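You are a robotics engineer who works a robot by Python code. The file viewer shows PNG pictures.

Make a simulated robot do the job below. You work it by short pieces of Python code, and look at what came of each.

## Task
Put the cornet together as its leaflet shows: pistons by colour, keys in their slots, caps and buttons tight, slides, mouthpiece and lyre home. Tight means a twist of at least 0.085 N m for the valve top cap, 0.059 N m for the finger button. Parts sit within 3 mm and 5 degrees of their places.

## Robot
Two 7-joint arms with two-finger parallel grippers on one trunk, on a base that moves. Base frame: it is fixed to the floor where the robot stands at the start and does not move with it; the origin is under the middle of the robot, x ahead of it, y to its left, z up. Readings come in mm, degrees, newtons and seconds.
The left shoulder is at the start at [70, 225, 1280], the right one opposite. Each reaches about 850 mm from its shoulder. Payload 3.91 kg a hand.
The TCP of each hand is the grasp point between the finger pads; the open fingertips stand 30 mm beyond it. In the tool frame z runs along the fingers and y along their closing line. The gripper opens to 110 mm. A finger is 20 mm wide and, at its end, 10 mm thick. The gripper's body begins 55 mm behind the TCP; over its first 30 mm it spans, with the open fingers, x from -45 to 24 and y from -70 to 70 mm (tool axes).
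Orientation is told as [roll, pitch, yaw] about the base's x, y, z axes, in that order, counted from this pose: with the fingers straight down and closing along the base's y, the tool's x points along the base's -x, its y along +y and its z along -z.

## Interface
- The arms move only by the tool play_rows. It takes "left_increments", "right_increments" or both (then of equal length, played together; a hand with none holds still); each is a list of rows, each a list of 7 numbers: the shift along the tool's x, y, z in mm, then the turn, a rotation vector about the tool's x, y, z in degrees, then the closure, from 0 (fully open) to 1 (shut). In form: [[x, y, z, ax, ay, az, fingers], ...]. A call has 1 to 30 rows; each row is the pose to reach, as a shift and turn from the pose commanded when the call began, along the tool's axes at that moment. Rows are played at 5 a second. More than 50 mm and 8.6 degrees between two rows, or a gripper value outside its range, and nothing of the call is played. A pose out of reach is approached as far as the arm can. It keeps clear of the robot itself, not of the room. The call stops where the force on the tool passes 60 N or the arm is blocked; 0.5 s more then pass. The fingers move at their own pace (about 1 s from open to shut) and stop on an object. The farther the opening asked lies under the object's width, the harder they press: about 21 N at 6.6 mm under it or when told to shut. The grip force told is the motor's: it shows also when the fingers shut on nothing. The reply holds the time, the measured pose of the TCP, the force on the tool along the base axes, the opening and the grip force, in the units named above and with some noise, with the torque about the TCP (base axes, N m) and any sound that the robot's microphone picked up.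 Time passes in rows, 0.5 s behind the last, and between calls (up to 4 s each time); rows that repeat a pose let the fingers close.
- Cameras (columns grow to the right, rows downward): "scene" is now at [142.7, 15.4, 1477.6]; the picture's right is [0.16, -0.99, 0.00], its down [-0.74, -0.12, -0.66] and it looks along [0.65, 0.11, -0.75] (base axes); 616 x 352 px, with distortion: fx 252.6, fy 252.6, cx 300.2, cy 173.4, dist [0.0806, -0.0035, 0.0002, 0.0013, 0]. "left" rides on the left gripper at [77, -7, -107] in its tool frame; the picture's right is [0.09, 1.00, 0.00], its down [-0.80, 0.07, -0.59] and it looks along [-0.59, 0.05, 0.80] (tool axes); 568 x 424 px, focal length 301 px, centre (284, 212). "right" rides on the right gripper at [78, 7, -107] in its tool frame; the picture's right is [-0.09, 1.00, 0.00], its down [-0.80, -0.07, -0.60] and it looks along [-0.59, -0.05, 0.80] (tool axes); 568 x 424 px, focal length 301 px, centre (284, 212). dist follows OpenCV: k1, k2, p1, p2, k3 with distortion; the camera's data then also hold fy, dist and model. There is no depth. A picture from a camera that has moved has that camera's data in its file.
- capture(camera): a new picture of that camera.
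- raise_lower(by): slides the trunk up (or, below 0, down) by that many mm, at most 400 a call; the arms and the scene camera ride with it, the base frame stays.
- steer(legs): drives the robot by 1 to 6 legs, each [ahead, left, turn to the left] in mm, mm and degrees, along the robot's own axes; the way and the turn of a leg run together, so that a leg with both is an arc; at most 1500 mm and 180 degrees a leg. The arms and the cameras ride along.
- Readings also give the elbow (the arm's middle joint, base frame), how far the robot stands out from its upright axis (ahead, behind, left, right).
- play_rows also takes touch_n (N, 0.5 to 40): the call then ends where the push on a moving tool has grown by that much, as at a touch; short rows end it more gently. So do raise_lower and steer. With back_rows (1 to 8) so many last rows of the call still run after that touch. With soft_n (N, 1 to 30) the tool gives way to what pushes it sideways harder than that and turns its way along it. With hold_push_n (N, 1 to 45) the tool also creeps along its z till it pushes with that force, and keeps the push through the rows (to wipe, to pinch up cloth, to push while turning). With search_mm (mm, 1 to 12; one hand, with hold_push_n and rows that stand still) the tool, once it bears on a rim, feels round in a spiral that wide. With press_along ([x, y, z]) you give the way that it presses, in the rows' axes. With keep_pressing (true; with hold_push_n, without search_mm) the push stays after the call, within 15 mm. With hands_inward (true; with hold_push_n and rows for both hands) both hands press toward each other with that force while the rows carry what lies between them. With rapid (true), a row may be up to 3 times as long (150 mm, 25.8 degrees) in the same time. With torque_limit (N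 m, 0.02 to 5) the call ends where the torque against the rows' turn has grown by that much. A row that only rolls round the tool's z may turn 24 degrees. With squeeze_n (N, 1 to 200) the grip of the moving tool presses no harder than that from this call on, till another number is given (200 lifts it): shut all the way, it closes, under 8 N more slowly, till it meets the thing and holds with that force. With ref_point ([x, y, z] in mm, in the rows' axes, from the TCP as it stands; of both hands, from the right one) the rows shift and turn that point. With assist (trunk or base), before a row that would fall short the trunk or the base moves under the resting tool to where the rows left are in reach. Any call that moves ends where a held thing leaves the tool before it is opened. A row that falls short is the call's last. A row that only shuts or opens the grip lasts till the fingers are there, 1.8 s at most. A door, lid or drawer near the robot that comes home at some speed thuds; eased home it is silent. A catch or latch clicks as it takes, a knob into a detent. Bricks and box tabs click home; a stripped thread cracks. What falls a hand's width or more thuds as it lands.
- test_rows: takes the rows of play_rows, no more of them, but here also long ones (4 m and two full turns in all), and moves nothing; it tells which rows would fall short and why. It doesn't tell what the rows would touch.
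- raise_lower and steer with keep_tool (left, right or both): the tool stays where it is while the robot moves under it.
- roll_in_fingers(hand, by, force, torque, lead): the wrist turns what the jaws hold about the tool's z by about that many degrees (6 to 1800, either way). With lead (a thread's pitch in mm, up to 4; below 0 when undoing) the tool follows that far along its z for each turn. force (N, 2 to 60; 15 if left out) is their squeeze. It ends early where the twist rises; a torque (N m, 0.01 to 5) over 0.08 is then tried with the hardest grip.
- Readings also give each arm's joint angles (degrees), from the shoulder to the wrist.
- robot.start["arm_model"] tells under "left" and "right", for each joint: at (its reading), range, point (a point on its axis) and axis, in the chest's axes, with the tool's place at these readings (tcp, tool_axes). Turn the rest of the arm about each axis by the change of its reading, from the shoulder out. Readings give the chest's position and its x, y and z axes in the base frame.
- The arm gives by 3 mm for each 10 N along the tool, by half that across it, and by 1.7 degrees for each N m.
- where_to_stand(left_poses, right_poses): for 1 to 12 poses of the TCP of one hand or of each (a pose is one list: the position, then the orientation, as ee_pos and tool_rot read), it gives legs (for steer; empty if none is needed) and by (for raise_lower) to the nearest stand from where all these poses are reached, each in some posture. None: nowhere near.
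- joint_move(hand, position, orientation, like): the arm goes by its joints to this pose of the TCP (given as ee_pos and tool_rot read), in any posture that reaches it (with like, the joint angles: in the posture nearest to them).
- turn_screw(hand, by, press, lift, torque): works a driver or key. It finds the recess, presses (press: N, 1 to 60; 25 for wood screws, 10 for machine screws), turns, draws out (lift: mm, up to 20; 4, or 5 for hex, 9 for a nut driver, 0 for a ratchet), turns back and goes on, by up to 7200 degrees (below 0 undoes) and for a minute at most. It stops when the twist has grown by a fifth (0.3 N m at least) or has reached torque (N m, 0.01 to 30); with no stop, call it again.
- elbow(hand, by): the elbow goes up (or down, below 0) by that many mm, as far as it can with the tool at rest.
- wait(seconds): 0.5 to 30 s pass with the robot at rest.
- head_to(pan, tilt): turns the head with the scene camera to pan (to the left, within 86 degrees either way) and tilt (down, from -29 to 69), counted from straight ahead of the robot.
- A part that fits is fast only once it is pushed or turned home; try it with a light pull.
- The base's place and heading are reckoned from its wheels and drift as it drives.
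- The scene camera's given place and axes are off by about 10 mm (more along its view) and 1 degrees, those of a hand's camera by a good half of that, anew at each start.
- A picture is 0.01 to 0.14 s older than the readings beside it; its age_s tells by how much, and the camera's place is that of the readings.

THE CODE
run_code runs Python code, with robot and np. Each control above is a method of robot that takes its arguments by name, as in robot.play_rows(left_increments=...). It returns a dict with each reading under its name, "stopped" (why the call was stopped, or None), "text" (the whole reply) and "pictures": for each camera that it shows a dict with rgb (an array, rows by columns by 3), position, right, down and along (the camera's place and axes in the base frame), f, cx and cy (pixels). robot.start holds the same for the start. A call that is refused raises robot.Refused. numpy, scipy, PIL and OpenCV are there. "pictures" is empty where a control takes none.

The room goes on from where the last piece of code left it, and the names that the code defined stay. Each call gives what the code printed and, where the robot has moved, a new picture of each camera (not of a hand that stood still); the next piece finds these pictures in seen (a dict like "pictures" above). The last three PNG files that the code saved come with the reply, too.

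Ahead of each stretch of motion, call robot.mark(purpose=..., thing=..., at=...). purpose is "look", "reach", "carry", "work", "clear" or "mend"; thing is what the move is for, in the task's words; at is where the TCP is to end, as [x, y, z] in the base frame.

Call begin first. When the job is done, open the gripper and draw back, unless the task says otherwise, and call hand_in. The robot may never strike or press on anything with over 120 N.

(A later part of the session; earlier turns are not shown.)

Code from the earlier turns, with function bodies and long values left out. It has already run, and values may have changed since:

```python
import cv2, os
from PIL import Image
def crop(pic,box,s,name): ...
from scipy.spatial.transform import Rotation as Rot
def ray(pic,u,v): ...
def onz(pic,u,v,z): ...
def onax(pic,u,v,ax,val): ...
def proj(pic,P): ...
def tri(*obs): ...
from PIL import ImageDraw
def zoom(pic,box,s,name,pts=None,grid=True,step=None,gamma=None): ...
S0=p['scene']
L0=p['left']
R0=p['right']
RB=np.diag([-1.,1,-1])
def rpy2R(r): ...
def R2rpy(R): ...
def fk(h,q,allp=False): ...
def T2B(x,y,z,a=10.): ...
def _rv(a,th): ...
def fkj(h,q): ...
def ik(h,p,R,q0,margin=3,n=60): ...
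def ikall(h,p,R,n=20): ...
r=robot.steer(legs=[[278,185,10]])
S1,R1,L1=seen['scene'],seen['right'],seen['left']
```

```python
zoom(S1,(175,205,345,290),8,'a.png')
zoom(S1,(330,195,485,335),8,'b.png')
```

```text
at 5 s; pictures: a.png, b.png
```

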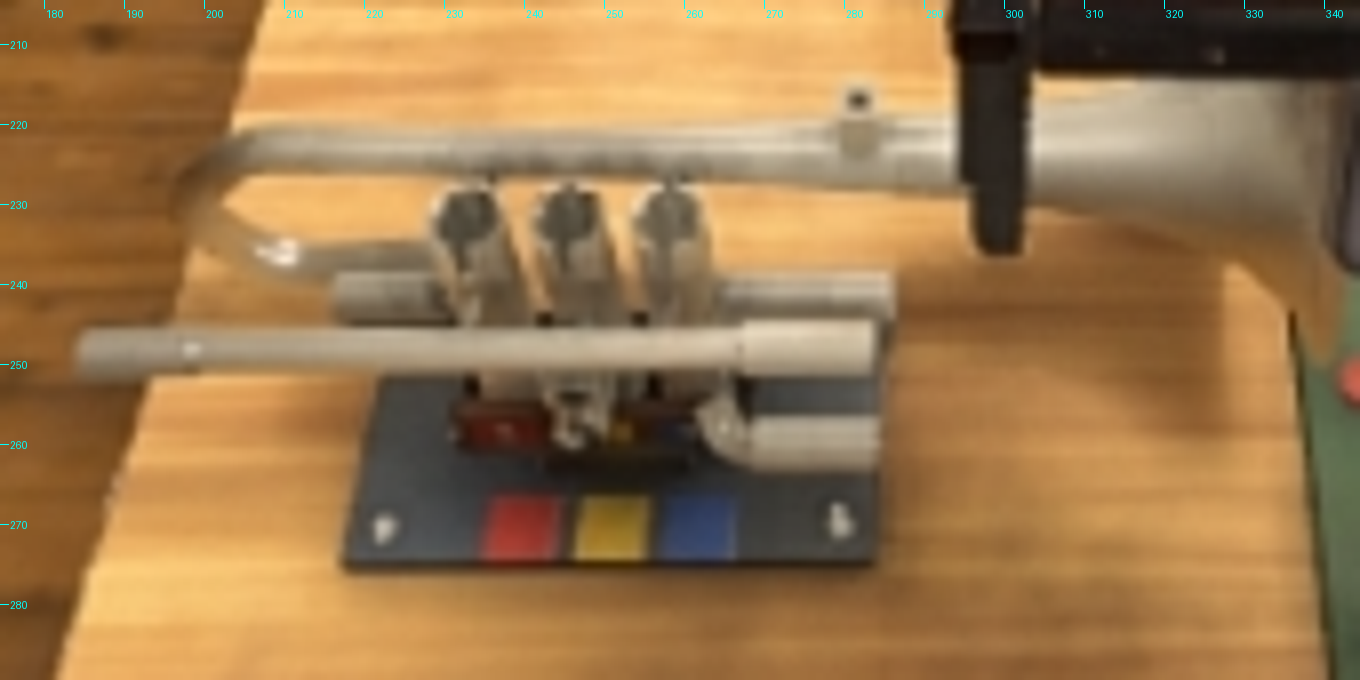

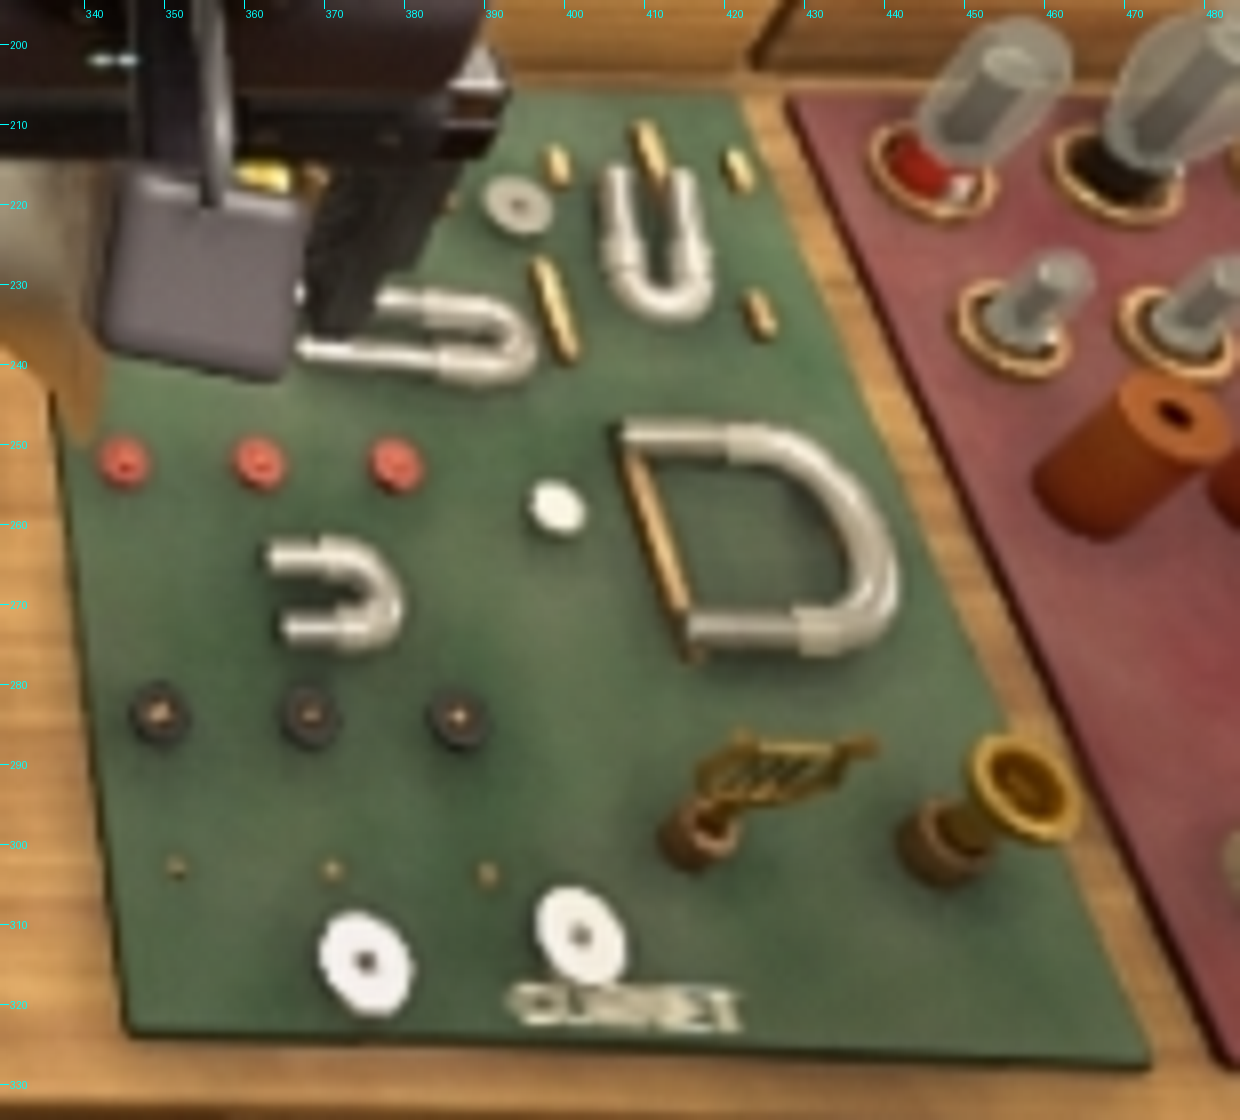

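```python
print(tri((R1,365.5,84.5),(L1,110.5,5)),tri((R1,503.5,73.5),(L1,237.5,17.5)))
for n,a,b in [('v3',(456.5,162),(109,61.5)),('v2',(487,159.7),(137.5,64)),('v1',(518,157.5),(165.5,66)),('lyre',(396.5,200),(63.5,94)),('screwFL',(493.2,83.5),(229,27)),('screwFR',(375,93.3),(118.5,15.5))]:
    print(n,tri((R1,*a),(L1,*b)))
```

```text
(array([643.47, 315.66, 814.58]), [0.63, 0.63]) (array([615.44, 477.4 , 817.76]), [0.39, 0.39])
v3 (array([671.17, 376.28, 958.82]), [0.04, 0.04])
v2 (array([666.55, 403.38, 958.38]), [0.21, 0.21])
v1 (array([661.64, 430.38, 958.37]), [0.58, 0.58])
lyre (array([713.52, 331.2 , 964.74]), [0.12, 0.12])
screwFL (array([627.73, 468.68, 820.73]), [0.42, 0.42])
screwFR (array([651.39, 328.05, 821.43]), [0.85, 0.85])
at 5 s; pictures: none, as the robot has not moved
```

```python
ANG=9.85
RW=Rot.from_euler('z',ANG,degrees=True).as_matrix()
def W(p): return RW.T@np.array(p,float)
def B(p): return RW@np.array(p,float)
def toW(pic):
    q=dict(pic)
    for k in ('position','right','down','along'): q[k]=W(pic[k])
    return q
s0,s1,r0,r1,l0,l1=[toW(x) for x in (S0,S1,R0,R1,L0,L1)]
print('leafTL',tri((s0,235,21.5),(s1,289,80)),'BL',tri((s0,241.5,116),(s1,288,188)))
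print('leaf BR',tri((s0,356,117),(s1,431,190)))
for n,a,b in [('red stem',(249.3,252.5),(282.7,116.5)),('blue stem',(181,256),(307.5,116.3)),('yel stem',(207,227.5),(295.5,125.5))]:
    print(n,tri((r1,*a),(s0,*b)))
for n,(u,v,z) in dict(cup_b=(197,213,842),cup_y=(220,188,842),cup_r=(252.5,209,842),capA=(127.5,28.5,828),capB=(180,14.5,828),blk=(234,76,826),red=(245,139.5,826),btn=(142,137,828),btn2=(229,203,828),lyre=(98,60,842),mp=(13,74,885)).items(): print(n,onz(r1,u,v,z))
zoom(S1,(280,70,440,200),8,'a.png')
```

```text
leafTL (array([1077.46,  195.56, 1169.14]), [2.73, 2.73]) BL (array([921.29, 200.71, 917.15]), [3.19, 3.19])
leaf BR (array([ 936.38, -224.81,  895.59]), [5.38, 5.38])
red stem (array([807.63,  46.31, 987.84]), [11.31, 11.31])
blue stem (array([822.57, -34.43, 974.2 ]), [12.73, 12.73])
yel stem (array([781.64,   5.07, 973.01]), [10.46, 10.46])
cup_b [844.8  -47.45 842.  ]
cup_y [803.88  -2.98 842.  ]
cup_r [844.63  37.92 842.  ]
capA [602.94 -64.17 828.  ]
capB [595.51  -3.42 828.  ]
blk [661.08  42.11 826.  ]
red [740.94  42.03 826.  ]
btn [724.71 -93.93 828.  ]
btn2 [840.09   0.76 828.  ]
lyre [ 628.39 -102.25  842.  ]
mp [ 628.14 -168.48  885.  ]
at 5 s; pictures: a.png
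```

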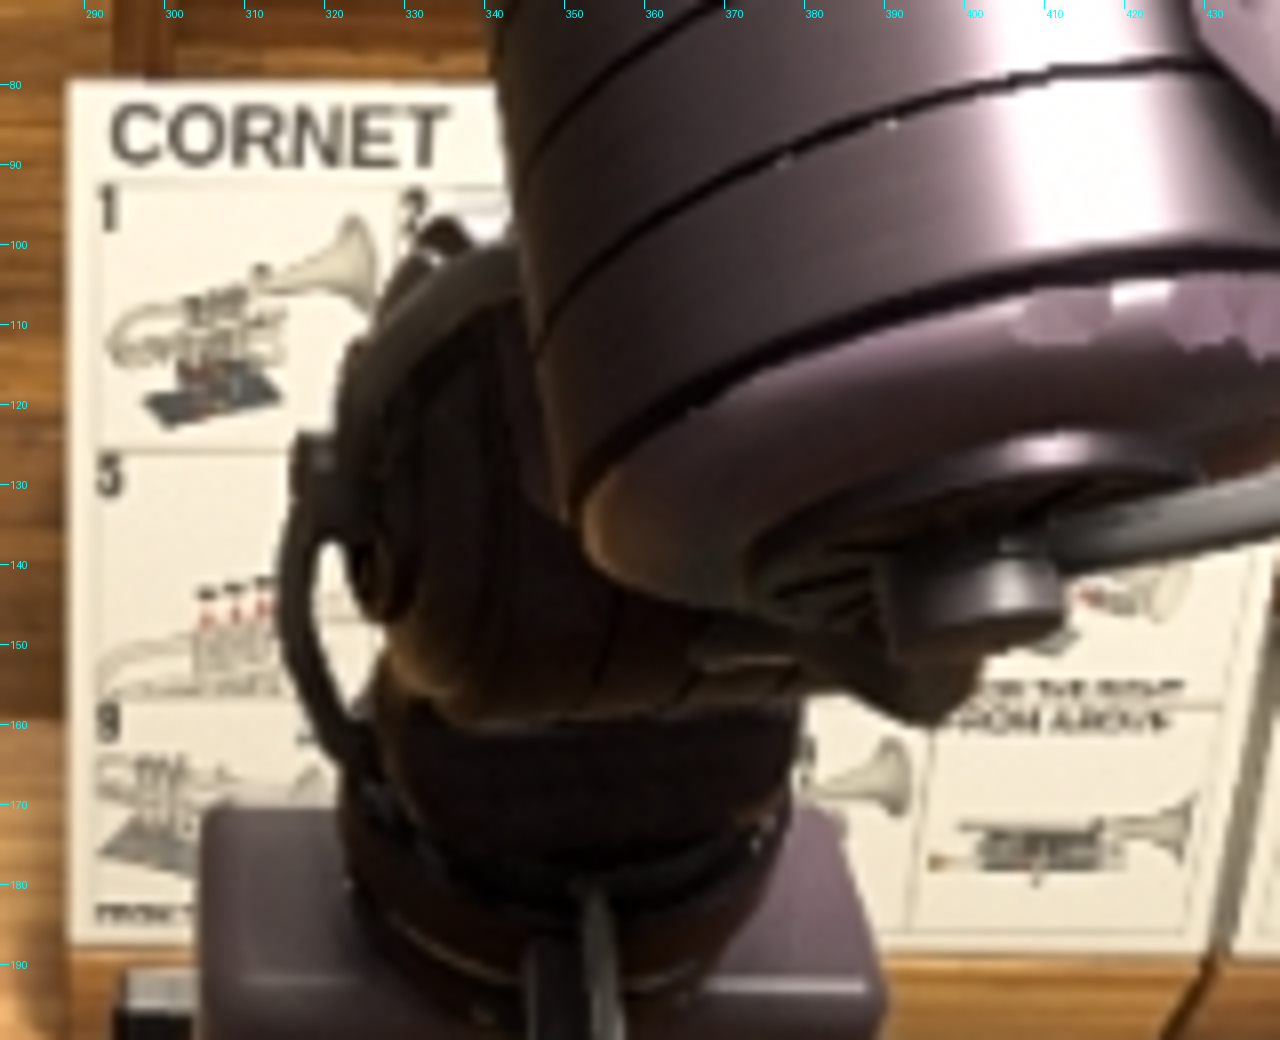

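```python
from scipy.interpolate import CubicSpline, PchipInterpolator
from scipy.spatial.transform import Slerp, RotationSpline
ST={'r':r}
def upd(r):
    if 'right_ee_pos' in r: ST['r']=r
    return r
def pose(h,r=None):
    r=r or ST['r']; return W(r[h+'_ee_pos']), RW.T@rpy2R(r[h+'_tool_rot'])
def Rz(a): return Rot.from_euler('z',a,degrees=True).as_matrix()
def Ry(a): return Rot.from_euler('y',a,degrees=True).as_matrix()
def Rx(a): return Rot.from_euler('x',a,degrees=True).as_matrix()
def Rd(yaw): return Rz(yaw)@RB
GR={'left':0.,'right':0.}
def g_of(op): return float(np.clip(1-op/110.,0,1))
def mkrows(h,wps,grip=None,v=35.,w=7.,n=None,start=None,gspan=(0,1),ease=True,tail=0):
    """wps: list of (p,R) in W; smooth path through them"""
    p0,R0=start or pose(h)
    Ps=[p0]+[np.array(a[0],float) for a in wps];Rs=[R0]+[a[1] for a in wps]
    d=[max(np.linalg.norm(Ps[i+1]-Ps[i])/v,np.degrees(Rot.from_matrix(Rs[i].T@Rs[i+1]).magnitude())/w,1e-3) for i in range(len(wps))]
    s=np.r_[0,np.cumsum(d)]
    fp=PchipInterpolator(s,np.array(Ps)) if len(s)>2 else (lambda t:Ps[0]+(Ps[1]-Ps[0])*t/s[-1])
    fr=Slerp(s,Rot.from_matrix(Rs))
    N=n or max(1,int(np.ceil(s[-1]*(1.25 if ease else 1))))
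    while True:
        u=np.arange(1,N+1)/N
        if ease and N>=4:
            a=min(.3,3./N); vm=1/(1-a)
            u=np.where(u<a,vm*u*u/(2*a),np.where(u>1-a,1-vm*(1-u)**2/(2*a),vm*(u-a/2)))
        t=np.clip(u*s[-1],0,s[-1])
        P=np.array([fp(x) for x in t]);RR=fr(t)
        dp=np.linalg.norm(np.diff(np.vstack([p0,P]),axis=0),axis=1).max()
        RA=Rot.concatenate([Rot.from_matrix(R0),RR]);dr=np.degrees((RA[:-1].inv()*RA[1:]).magnitude()).max()
        if dp<49 and dr<8.5: break
        N+=1
    g0=GR[h];g1=g0 if grip is None else grip
    rows=[]
    for i in range(N):
        k=np.clip(((i+1)/N-gspan[0])/max(gspan[1]-gspan[0],1e-6),0,1)
        rows.append(list(R0.T@(P[i]-p0))+list(np.degrees(Rot.from_matrix(R0.T@RR[i].as_matrix()).as_rotvec()))+[g0+(g1-g0)*k])
    rows+= [rows[-1]]*tail
    return [[float(x) for x in rw] for rw in rows]
def brief(r,h):
    p,R=pose(h,r)
    s='%s t=%.1f p=%s rpy=%s F=%s T=%s open=%.1f gf=%.1f q=%s'%(h,r['time'],p.round(1),R2rpy(R).round(1),W(r[h+'_ft_force']).round(1),W(r[h+'_ft_torque']).round(3).tolist(),r[h+'_opening'],r[h+'_gripper_force'],np.round(r[h+'_joint angles']).astype(int))
    known=('time','left_','right_','trunk travel','robot x','stands out','chest ','head pan')
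    extra=[l for l in r['text'].split('\n') if l.strip() and not l.startswith(known)]
    print(s); 
    if extra: print('   ',' | '.join(extra))
    if r.get('stopped'): print('   STOPPED:',r['stopped'])
def play(h,rows,quiet=False,**kw):
    r=upd(robot.play_rows(**{h+'_increments':rows},**kw)); GR[h]=rows[-1][6]
    if not quiet or r.get('stopped'): brief(r,h)
    return r
def go(h,wps,grip=None,v=35.,w=7.,n=None,gspan=(0,1),ease=True,tail=0,quiet=False,**kw):
    rows=mkrows(h,wps,grip,v,w,n,None,gspan,ease,tail)
    assert len(rows)<=30,len(rows)
    return play(h,rows,quiet,**kw)
def test(h,wps,**kw):
    rows=mkrows(h,wps,**kw); print(len(rows),'rows'); print(robot.test_rows(**{h+'_increments':rows[:30]})['text'])
def mark(purpose,thing,at=None):
    if at is None: robot.mark(purpose=purpose,thing=thing)
    else: robot.mark(purpose=purpose,thing=thing,at=[float(x) for x in B(at)])
# camera mounts as reported
for h,pic in (('left',L1),('right',R1)):
    p_,R_=pose(h); q=toW(pic)
    print(h,R_.T@(q['position']-p_),(R_.T@np.array([q['right'],q['down'],q['along']]).T).T.round(4).tolist())
c=robot.capture(camera='right'); print(c.keys()); print(c['text'])
```

```text
left [  76.8    -6.64 -105.85] [[0.0881, 0.9961, 0.0011], [-0.8013, 0.0715, -0.5939], [-0.5917, 0.0514, 0.8045]]
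right [  76.42    7.89 -105.73] [[-0.0841, 0.9965, 0.0032], [-0.8013, -0.0657, -0.5946], [-0.5922, -0.0525, 0.804]]
dict_keys(['stopped', 'text', 'taken', 'pictures'])
taken
at 5 s; pictures: none, as the robot has not moved
```

```python
cs=[robot.capture(camera='right') for i in range(5)]
for c in cs:
    q=c['pictures']['right']; print(q['position'],np.array(q['along'])*100,np.array(q['right'])*100,q['age_s'])
print(R1['position'],R1['along']*100,R1['right']*100)
A=np.array([c['pictures']['right']['rgb'] for c in cs]).astype(float); print(A.std(0).mean(),A.mean((1,2,3)))
print(cs[0]['taken'])
print(ST['r']['right_ee_pos'],ST['r']['right_tool_rot'],ST['r']['pictures'].keys())
```

```text
[ 558.2  208.4 1209.6] [ 58.99   4.65 -80.61] [-8.33 99.66 -0.35] 0.11
[ 558.2  208.4 1209.6] [ 58.99   4.65 -80.61] [-8.33 99.66 -0.35] 0.11
[ 558.2  208.4 1209.6] [ 58.99   4.65 -80.61] [-8.33 99.66 -0.35] 0.11
[ 558.2  208.4 1209.6] [ 58.99   4.65 -80.61] [-8.33 99.66 -0.35] 0.11
[ 558.2  208.4 1209.6] [ 58.99   4.65 -80.61] [-8.33 99.66 -0.35] 0.11
[ 558.2  208.4 1209.6] [ 58.99   4.65 -80.61] [-8.33 99.66 -0.35]
5.36537169511417 [119.97 130.71 134.99 133.32 131.69]

[634.5, 213.3, 1103.6] [0.0, 0.2, 9.6] dict_keys([])
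at 5 s; pictures: none, as the robot has not moved
```

```python
for k in range(2):
    r=upd(robot.wait(seconds=0.5))
    for h in ('left','right'):
        q=toW(robot.capture(camera=h)['pictures'][h]); p_,R_=pose(h)
        print(h,p_,R2rpy(R_),q['position'],R_.T@(q['position']-p_),(R_.T@np.array([q['right'],q['down'],q['along']]).T).T.round(4).tolist())
    print(r['chest position'],r['robot x, y, heading'])
```

```text
left [ 730.99  430.9  1181.1 ] [-0.1   0.1  -0.05] [ 654.37  424.52 1287.  ] [  76.8    -6.64 -105.75] [[0.088, 0.9961, 0.0011], [-0.8011, 0.0715, -0.5941], [-0.5919, 0.0514, 0.8043]]
right [ 661.9   101.36 1103.7 ] [ 0.    0.1  -0.25] [ 585.87  109.49 1209.6 ] [  76.25    7.79 -105.77] [[-0.0845, 0.9965, 0.0027], [-0.8021, -0.0665, -0.5934], [-0.5911, -0.0523, 0.8049]]
[265.1, 214.8, 1279.8] [259.8, 216.2, 9.9]
left [ 730.56  430.77 1181.3 ] [-0.1   0.1  -0.05] [ 653.84  424.4  1287.2 ] [  76.9    -6.62 -105.75] [[0.0879, 0.9961, 0.001], [-0.8009, 0.0712, -0.5945], [-0.5923, 0.0514, 0.804]]
right [ 661.37  101.25 1103.8 ] [ 0.    0.1  -0.25] [ 585.34  109.38 1209.7 ] [  76.25    7.79 -105.77] [[-0.0842, 0.9965, 0.0027], [-0.802, -0.0661, -0.5937], [-0.5914, -0.0521, 0.8047]]
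[264.8, 214.6, 1279.8] [259.8, 216.2, 9.9]
at 7 s; pictures: scene
```

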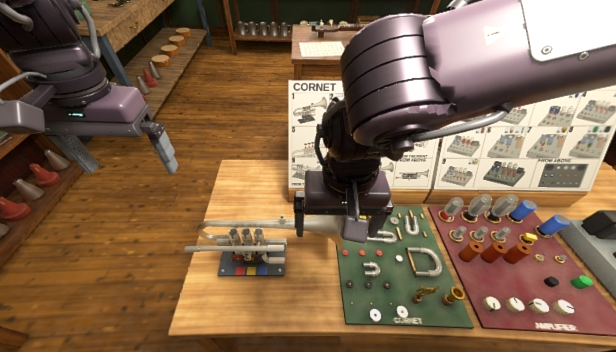

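```python
MOUNT={}
for h in ('left','right'):
    q=toW(robot.capture(camera=h)['pictures'][h]); p_,R_=pose(h)
    MOUNT[h]=(R_.T@(q['position']-p_),R_.T@np.array([q['right'],q['down'],q['along']]).T)
def vcam(h,p,R):
    t,M=MOUNT[h];A=R@M
    return dict(position=np.array(p)+R@t,right=A[:,0],down=A[:,1],along=A[:,2],f=300.6,cx=284.,cy=212.)
def chestpose(p,R):
    r=ST['r'];C=np.array(r['chest axes']).T
    return C.T@(B(p)-np.array(r['chest position'])),C.T@RW@R
def ikpath(h,wps,verbose=True,q=None,start=None):
    q=np.array(ST['r'][h+'_joint angles']) if q is None else q
    p0,R0=start or pose(h);worst=0
    for p1,R1_ in wps:
        sl=Slerp([0,1],Rot.from_matrix([R0,R1_]))
        for t in np.linspace(0,1,9)[1:]:
            q,e,P=ik(h,*chestpose(p0+(np.array(p1)-p0)*t,sl(t).as_matrix()),q);worst=max(worst,e)
        if verbose: print(np.round(p1),R2rpy(R1_).round(),'q',q.round(),'err %.1f worst %.1f'%(e,worst))
        p0,R0=np.array(p1,float),R1_
    return q
def preview(h,p,R,segs,bg):
    im=Image.fromarray((bg*.6).astype(np.uint8));d=ImageDraw.Draw(im);c=vcam(h,p,R)
    for a,b in segs:
        u=proj(c,[a,b]);d.line([tuple(u[0]),tuple(u[1])],fill=(255,0,0),width=2)
    return im
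TL,BL,BR,TR=np.array([[1060,196,1140],[925,200,895],[925,-225,895],[1060,-225,1140.]])
segs=[(TL+(TR-TL)*k/4,BL+(BR-BL)*k/4) for k in range(5)]+[(TL+(BL-TL)*k/3,TR+(BR-TR)*k/3) for k in range(4)]+[((845,38,820),(845,38,930)),((804,-3,820),(804,-3,930)),((845,-47,820),(845,-47,930))]
cands=[([800,60,1170],Rz(0)@Ry(-55)@Rd(-90)),([810,-110,1170],Rz(0)@Ry(-55)@Rd(-90)),([800,-30,1170],Rz(25)@Ry(-55)@Rd(-90)),([790,-60,1150],Rz(10)@Ry(-55)@Rd(-90))]
ims=[preview('right',p_,R_,segs,R1['rgb']) for p_,R_ in cands]
Image.fromarray(np.vstack([np.hstack(ims[:2]),np.hstack(ims[2:])])).save('a.png')
ikpath('right',cands)
```

```text
[ 800   60 1170] [ 55.   0. -90.] q [ 134.   30. -120.  130.  -67.  -29.  -84.] err 0.1 worst 0.1
[ 810 -110 1170] [ 55.   0. -90.] q [ 144.   76. -134.  133.  -53.  -29. -133.] err 0.0 worst 0.1
[ 800  -30 1170] [ 55.  -0. -65.] q [ 141.   76. -134.  133.  -39.  -15. -153.] err 0.3 worst 0.3
[ 790  -60 1150] [ 55.  -0. -80.] q [ 141.   76. -136.  137.  -45.  -29. -140.] err 0.3 worst 0.3
at 7 s; pictures: a.png
```

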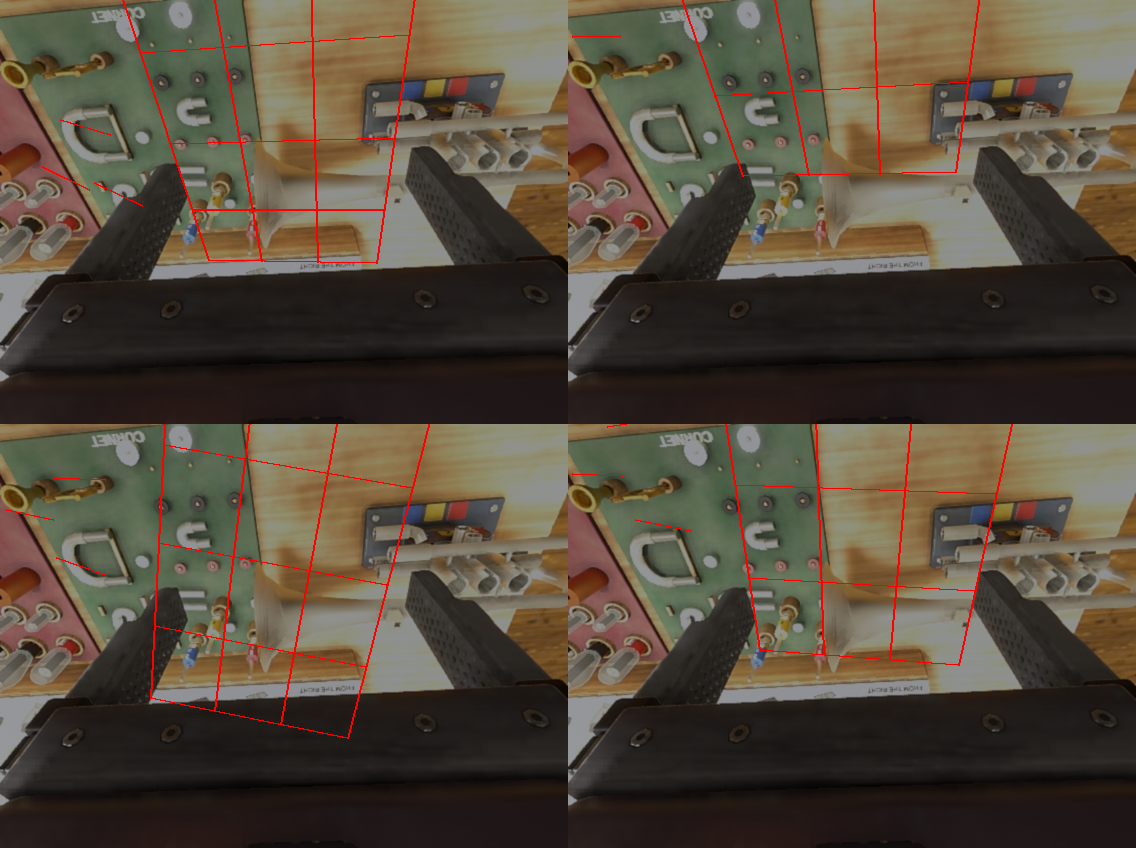

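```python
LOG=[]
def snap(h,n=6,tag=''):
    cs=[robot.capture(camera=h)['pictures'][h] for i in range(n)]
    q=toW(cs[-1]);q['rgb']=np.clip(np.mean([c['rgb'].astype(float) for c in cs],0)+.5,0,255).astype(np.uint8)
    q['h']=h;q['tag']=tag
    if h!='scene':
        p_,R_=pose(h);q['tcp']=p_;q['R']=R_;q['open']=ST['r'][h+'_opening']
        q['mount']=R_.T@(q['position']-p_)
    LOG.append(q);q['i']=len(LOG)-1
    return q
cR1=snap('right',8,'first');cL1=snap('left',8,'first');cS1=snap('scene',8,'first')
pA,RA=[865,50,1135],Rz(15)@Ry(-55)@Rd(-90)
ikpath('right',[(pA,RA)])
test('right',[(pA,RA)])
mark('look','leaflet',pA)
go('right',[(pA,RA)])
cA=snap('right',8,'leaflet A');print(cA['mount'])
Image.fromarray(cA['rgb'][:270]).rotate(90,expand=True).resize((810,1704),Image.BICUBIC).save('a.png')
```

```text
[ 865   50 1135] [ 55.  -0. -75.] q [ 123.   45. -124.  120.  -38.  -31. -130.] err 0.0 worst 0.0
17 rows
every row is in reach
right t=11.0 p=[ 863.2   49.9 1135. ] rpy=[ 54.7  -0.3 -74.7] F=[0.7 0.3 0.4] T=[0.005, -0.031, 0.01] open=110.0 gf=0.1 q=[ 123   46 -123  121  -39  -30 -130]
    right joints allow a turn about the tool's z of: [320.0, -50.0]
[  79.74    6.05 -105.18]
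at 11 s; pictures: scene, right, a.png
```

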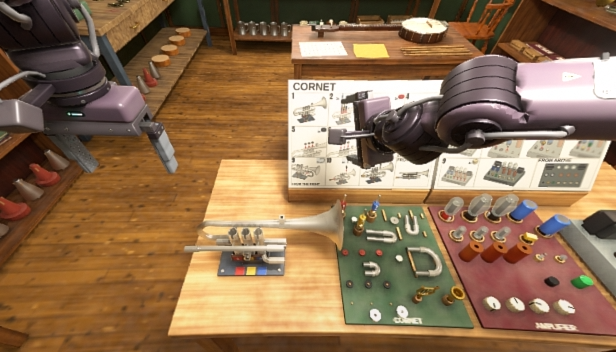

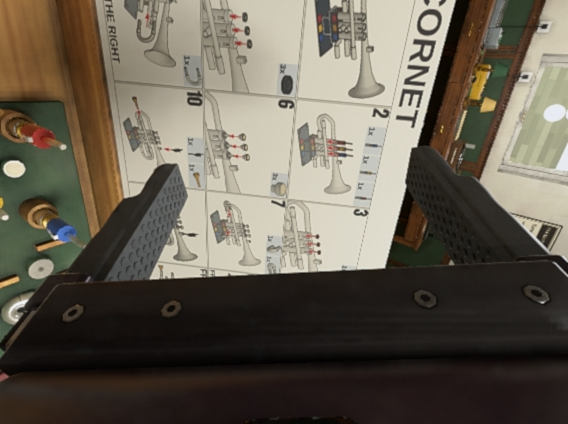

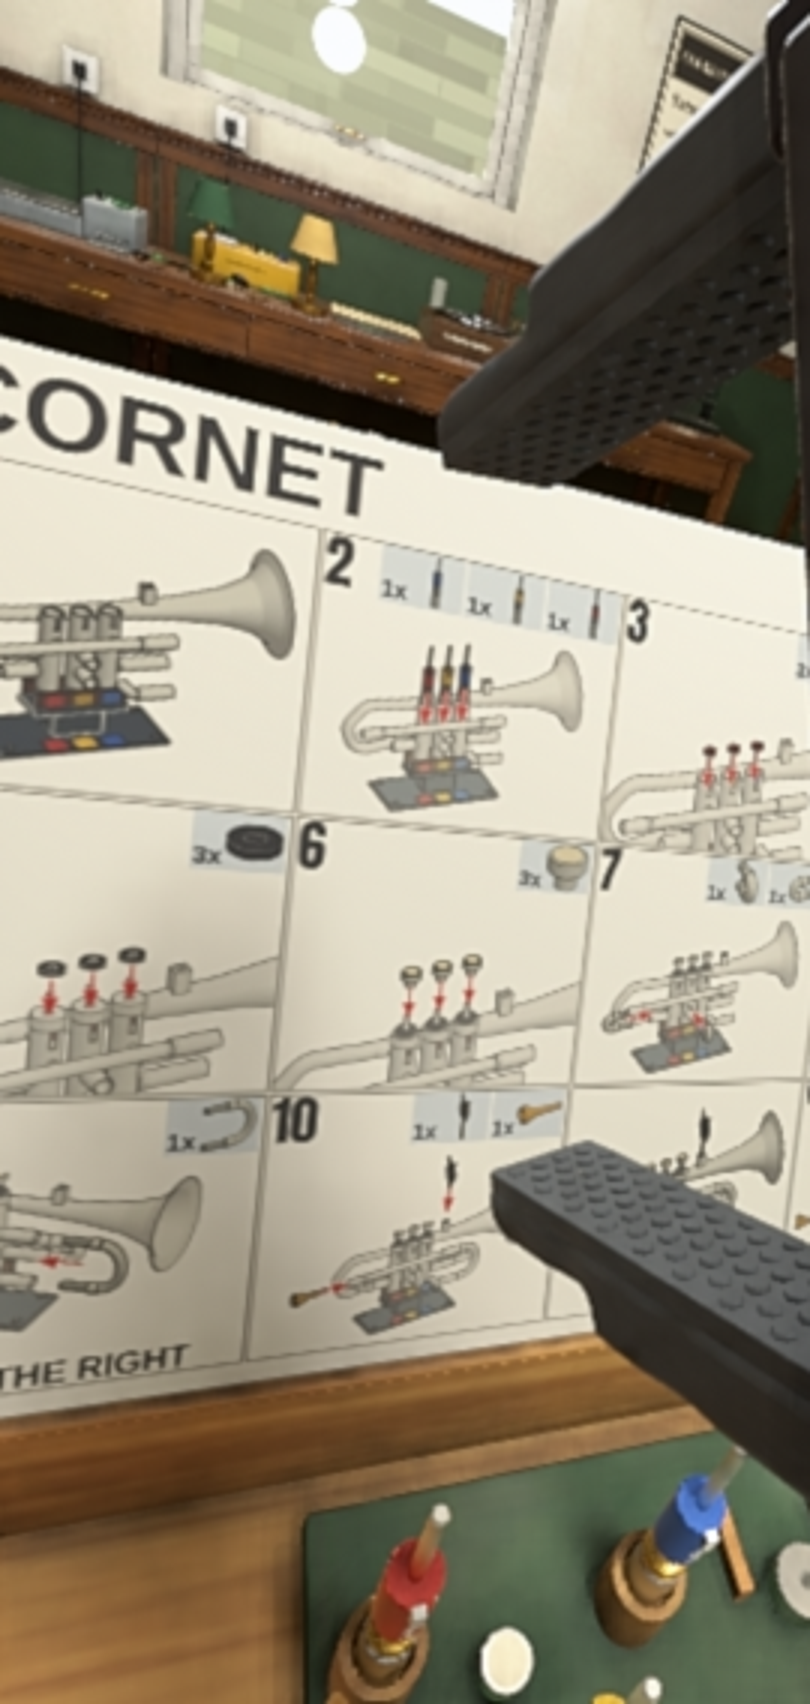

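```python
r=upd(robot.wait(seconds=0.5));brief(r,'right')
c2=snap('right',8,'leaflet A2');print(c2['mount'],c2['position'],cA['position'],(c2['R'].T@np.array([c2['right'],c2['down'],c2['along']]).T).T.round(4).tolist())
def rect(pic,o,ex,ey,w,h,s,name=None):
    xs,ys=np.meshgrid(np.arange(int(w*s))/s,np.arange(int(h*s))/s)
    P=np.array(o)+xs[...,None]*np.array(ex)+ys[...,None]*np.array(ey)
    uv=proj(pic,P.reshape(-1,3)).reshape(P.shape[:2]+(2,)).astype(np.float32)
    im=cv2.remap(pic['rgb'],uv[...,0],uv[...,1],cv2.INTER_CUBIC)
    if name: Image.fromarray(im).save(name)
    return im
ey=np.array([-152,0,-274.]);ey/=np.linalg.norm(ey)
rect(c2,[1077,200,1169],[0,-1,0],ey,420,330,3.5,'a.png')
zoom(c2,(0,90,110,290),7,'b.png',gamma=.7)
```

```text
right t=11.5 p=[ 863.5   50.2 1135.1] rpy=[ 54.8  -0.3 -74.6] F=[ 0.5  0.3 -0.1] T=[0.038, 0.044, 0.02] open=110.0 gf=0.2 q=[ 123   46 -123  121  -39  -30 -130]
[  79.88    6.4  -105.11] [ 762.92  105.65 1200.5 ] [ 762.55  105.3  1200.3 ] [[-0.0875, 0.9961, -0.001], [-0.801, -0.0709, -0.5944], [-0.5923, -0.0512, 0.8042]]
at 11 s; pictures: scene, a.png, b.png
```

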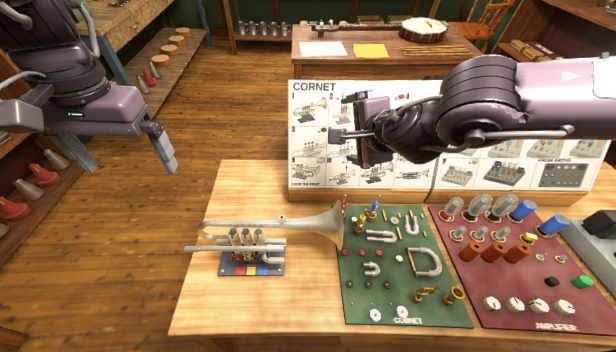

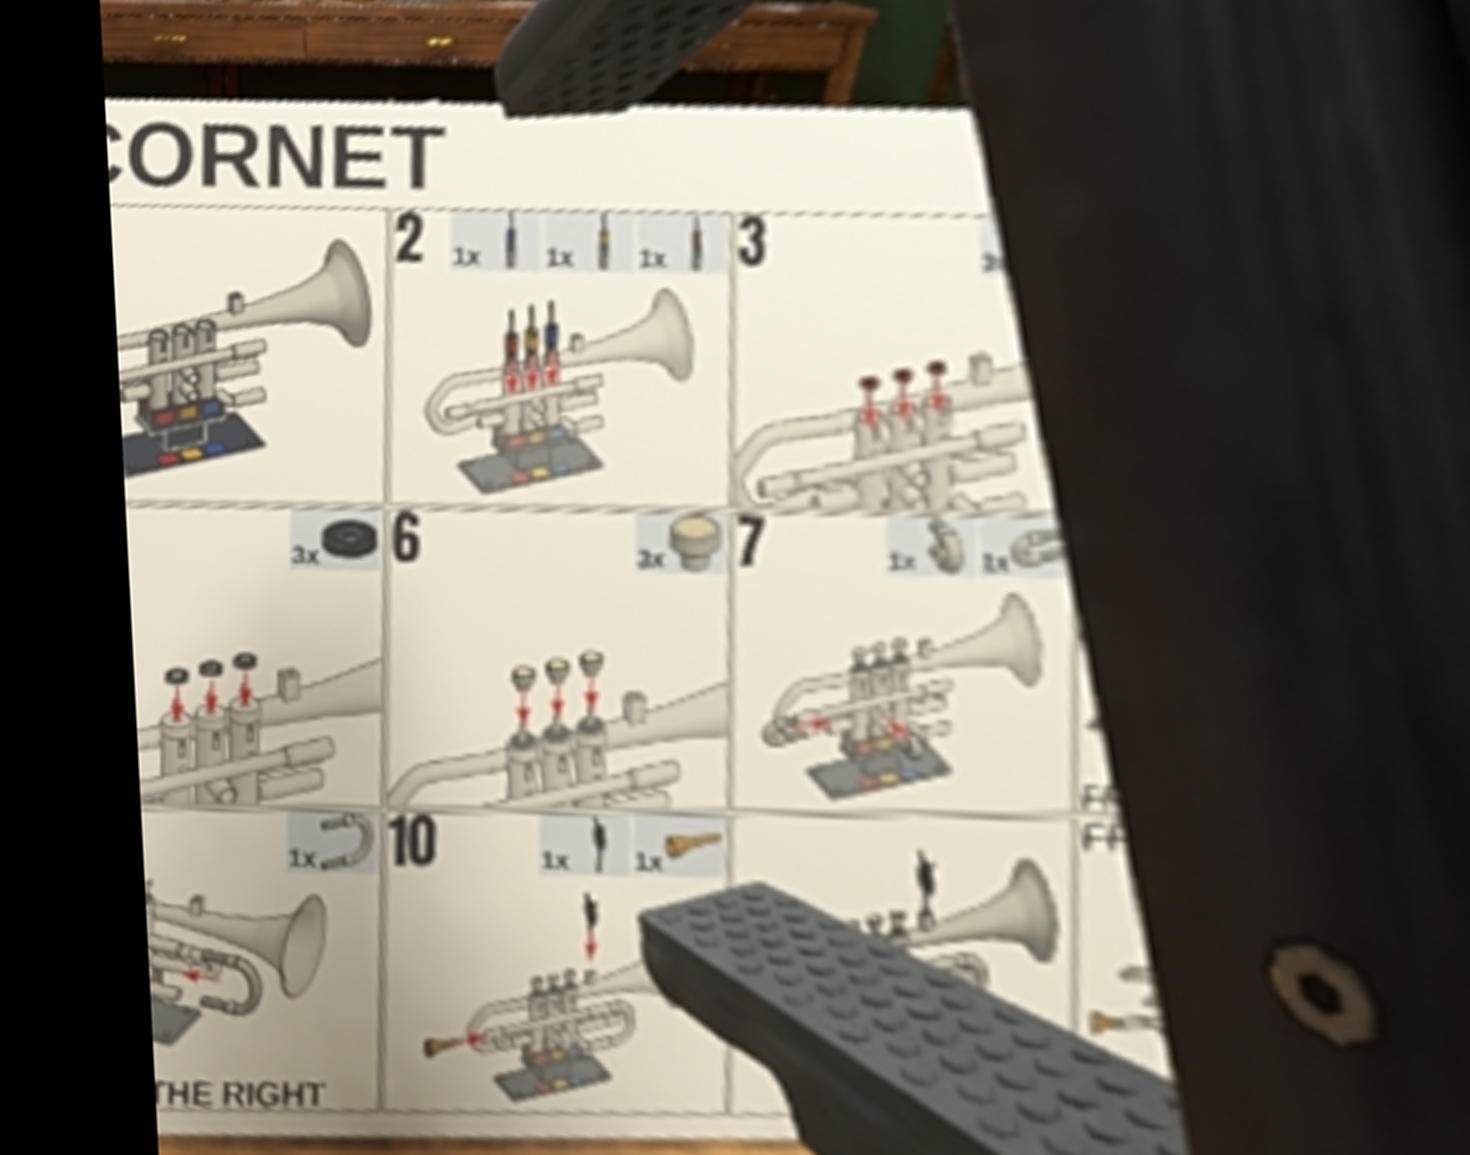

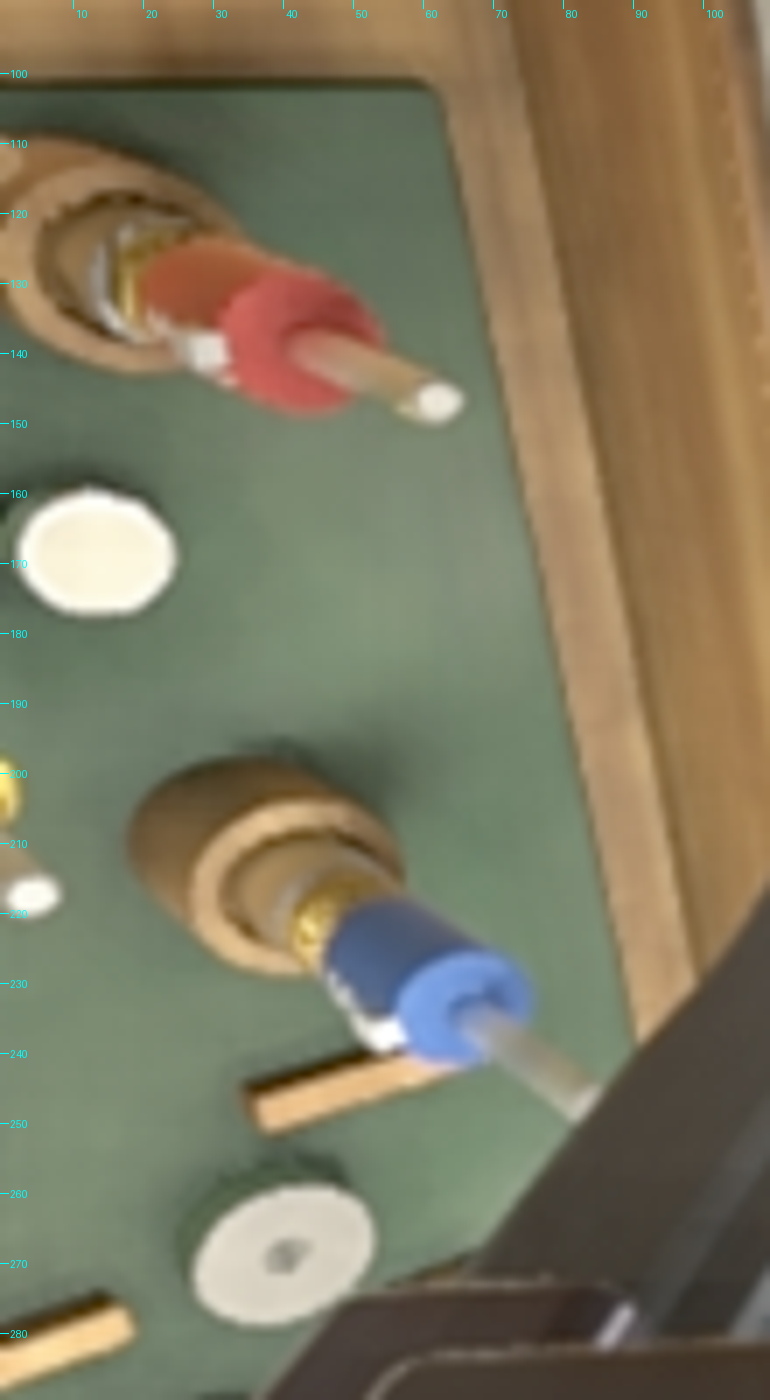

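```python
pB,RB_=[850,-75,1085],Rz(0)@Ry(-40)@Rd(-90)
TL,BL,BR,TR=np.array([[1048,196,1117],[931,200,905],[931,-215,905],[1048,-215,1117.]])
segs=[(TL+(TR-TL)*k/4,BL+(BR-BL)*k/4) for k in range(5)]+[(TL+(BL-TL)*k/3,TR+(BR-TR)*k/3) for k in range(4)]+[((845,38,820),(845,38,930)),((804,-3,820),(804,-3,930)),((845,-47,820),(845,-47,930))]
cands=[(pA,RA),(pB,RB_),([850,-60,1090],Rz(-5)@Ry(-35)@Rd(-90)),([860,-55,1080],Rz(0)@Ry(-42)@Rd(-90))]
ims=[preview('right',p_,R_,segs,c2['rgb']) for p_,R_ in cands]
Image.fromarray(np.vstack([np.hstack(ims[:2]),np.hstack(ims[2:])])).save('a.png')
ikpath('right',cands[1:])
```

```text
[ 850  -75 1085] [ 40.   0. -90.] q [ 124.   56. -128.  117.  -52.  -21. -125.] err 0.0 worst 0.0
[ 850  -60 1090] [ 35.  -0. -95.] q [ 124.   49. -125.  114.  -59.  -16. -114.] err 0.1 worst 0.1
[ 860  -55 1080] [ 42.  -0. -90.] q [ 122.   52. -127.  116.  -50.  -24. -123.] err 0.1 worst 0.1
at 11 s; pictures: a.png
```

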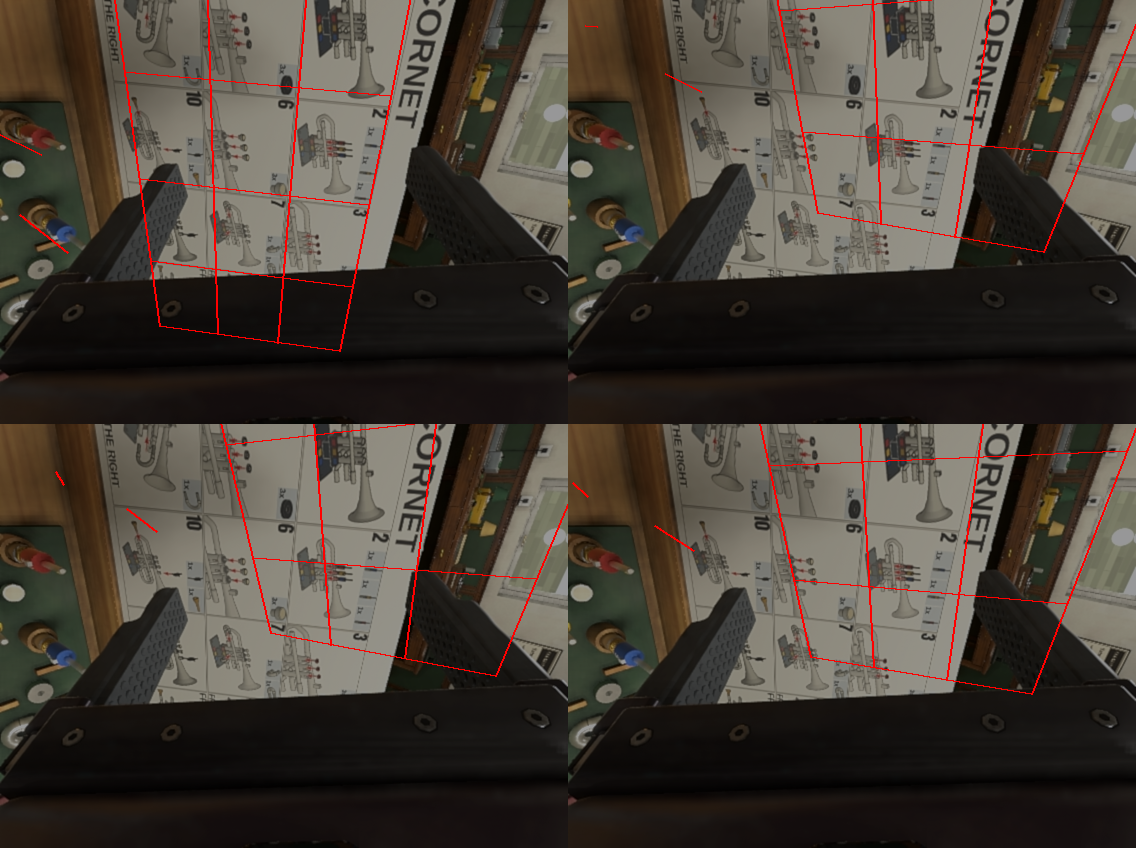

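```python
pB,RB_=[845,-72,1085],Ry(-42)@Rd(-90)
mark('reach','blue piston',pB)
go('right',[(pB,RB_)])
cB=snap('right',8,'leaflet B');print(cB['mount'])
rect(cB,[1077,0,1169],[0,-1,0],ey,240,330,4,'a.png')
zoom(cB,(0,0,240,270),5,'b.png',gamma=.7)
```

```text
right t=12.9 p=[ 845.1  -71.4 1084.6] rpy=[ 42.3   0.1 -90. ] F=[-0.1 -0.5 -0.3] T=[-0.003, -0.02, 0.0] open=110.0 gf=0.1 q=[ 122   59 -125  120  -53  -25 -125]
    right joints allow a turn about the tool's z of: [300.0, -50.0]
[  77.62    7.5  -106.43]
at 13 s; pictures: scene, right, a.png, b.png
```

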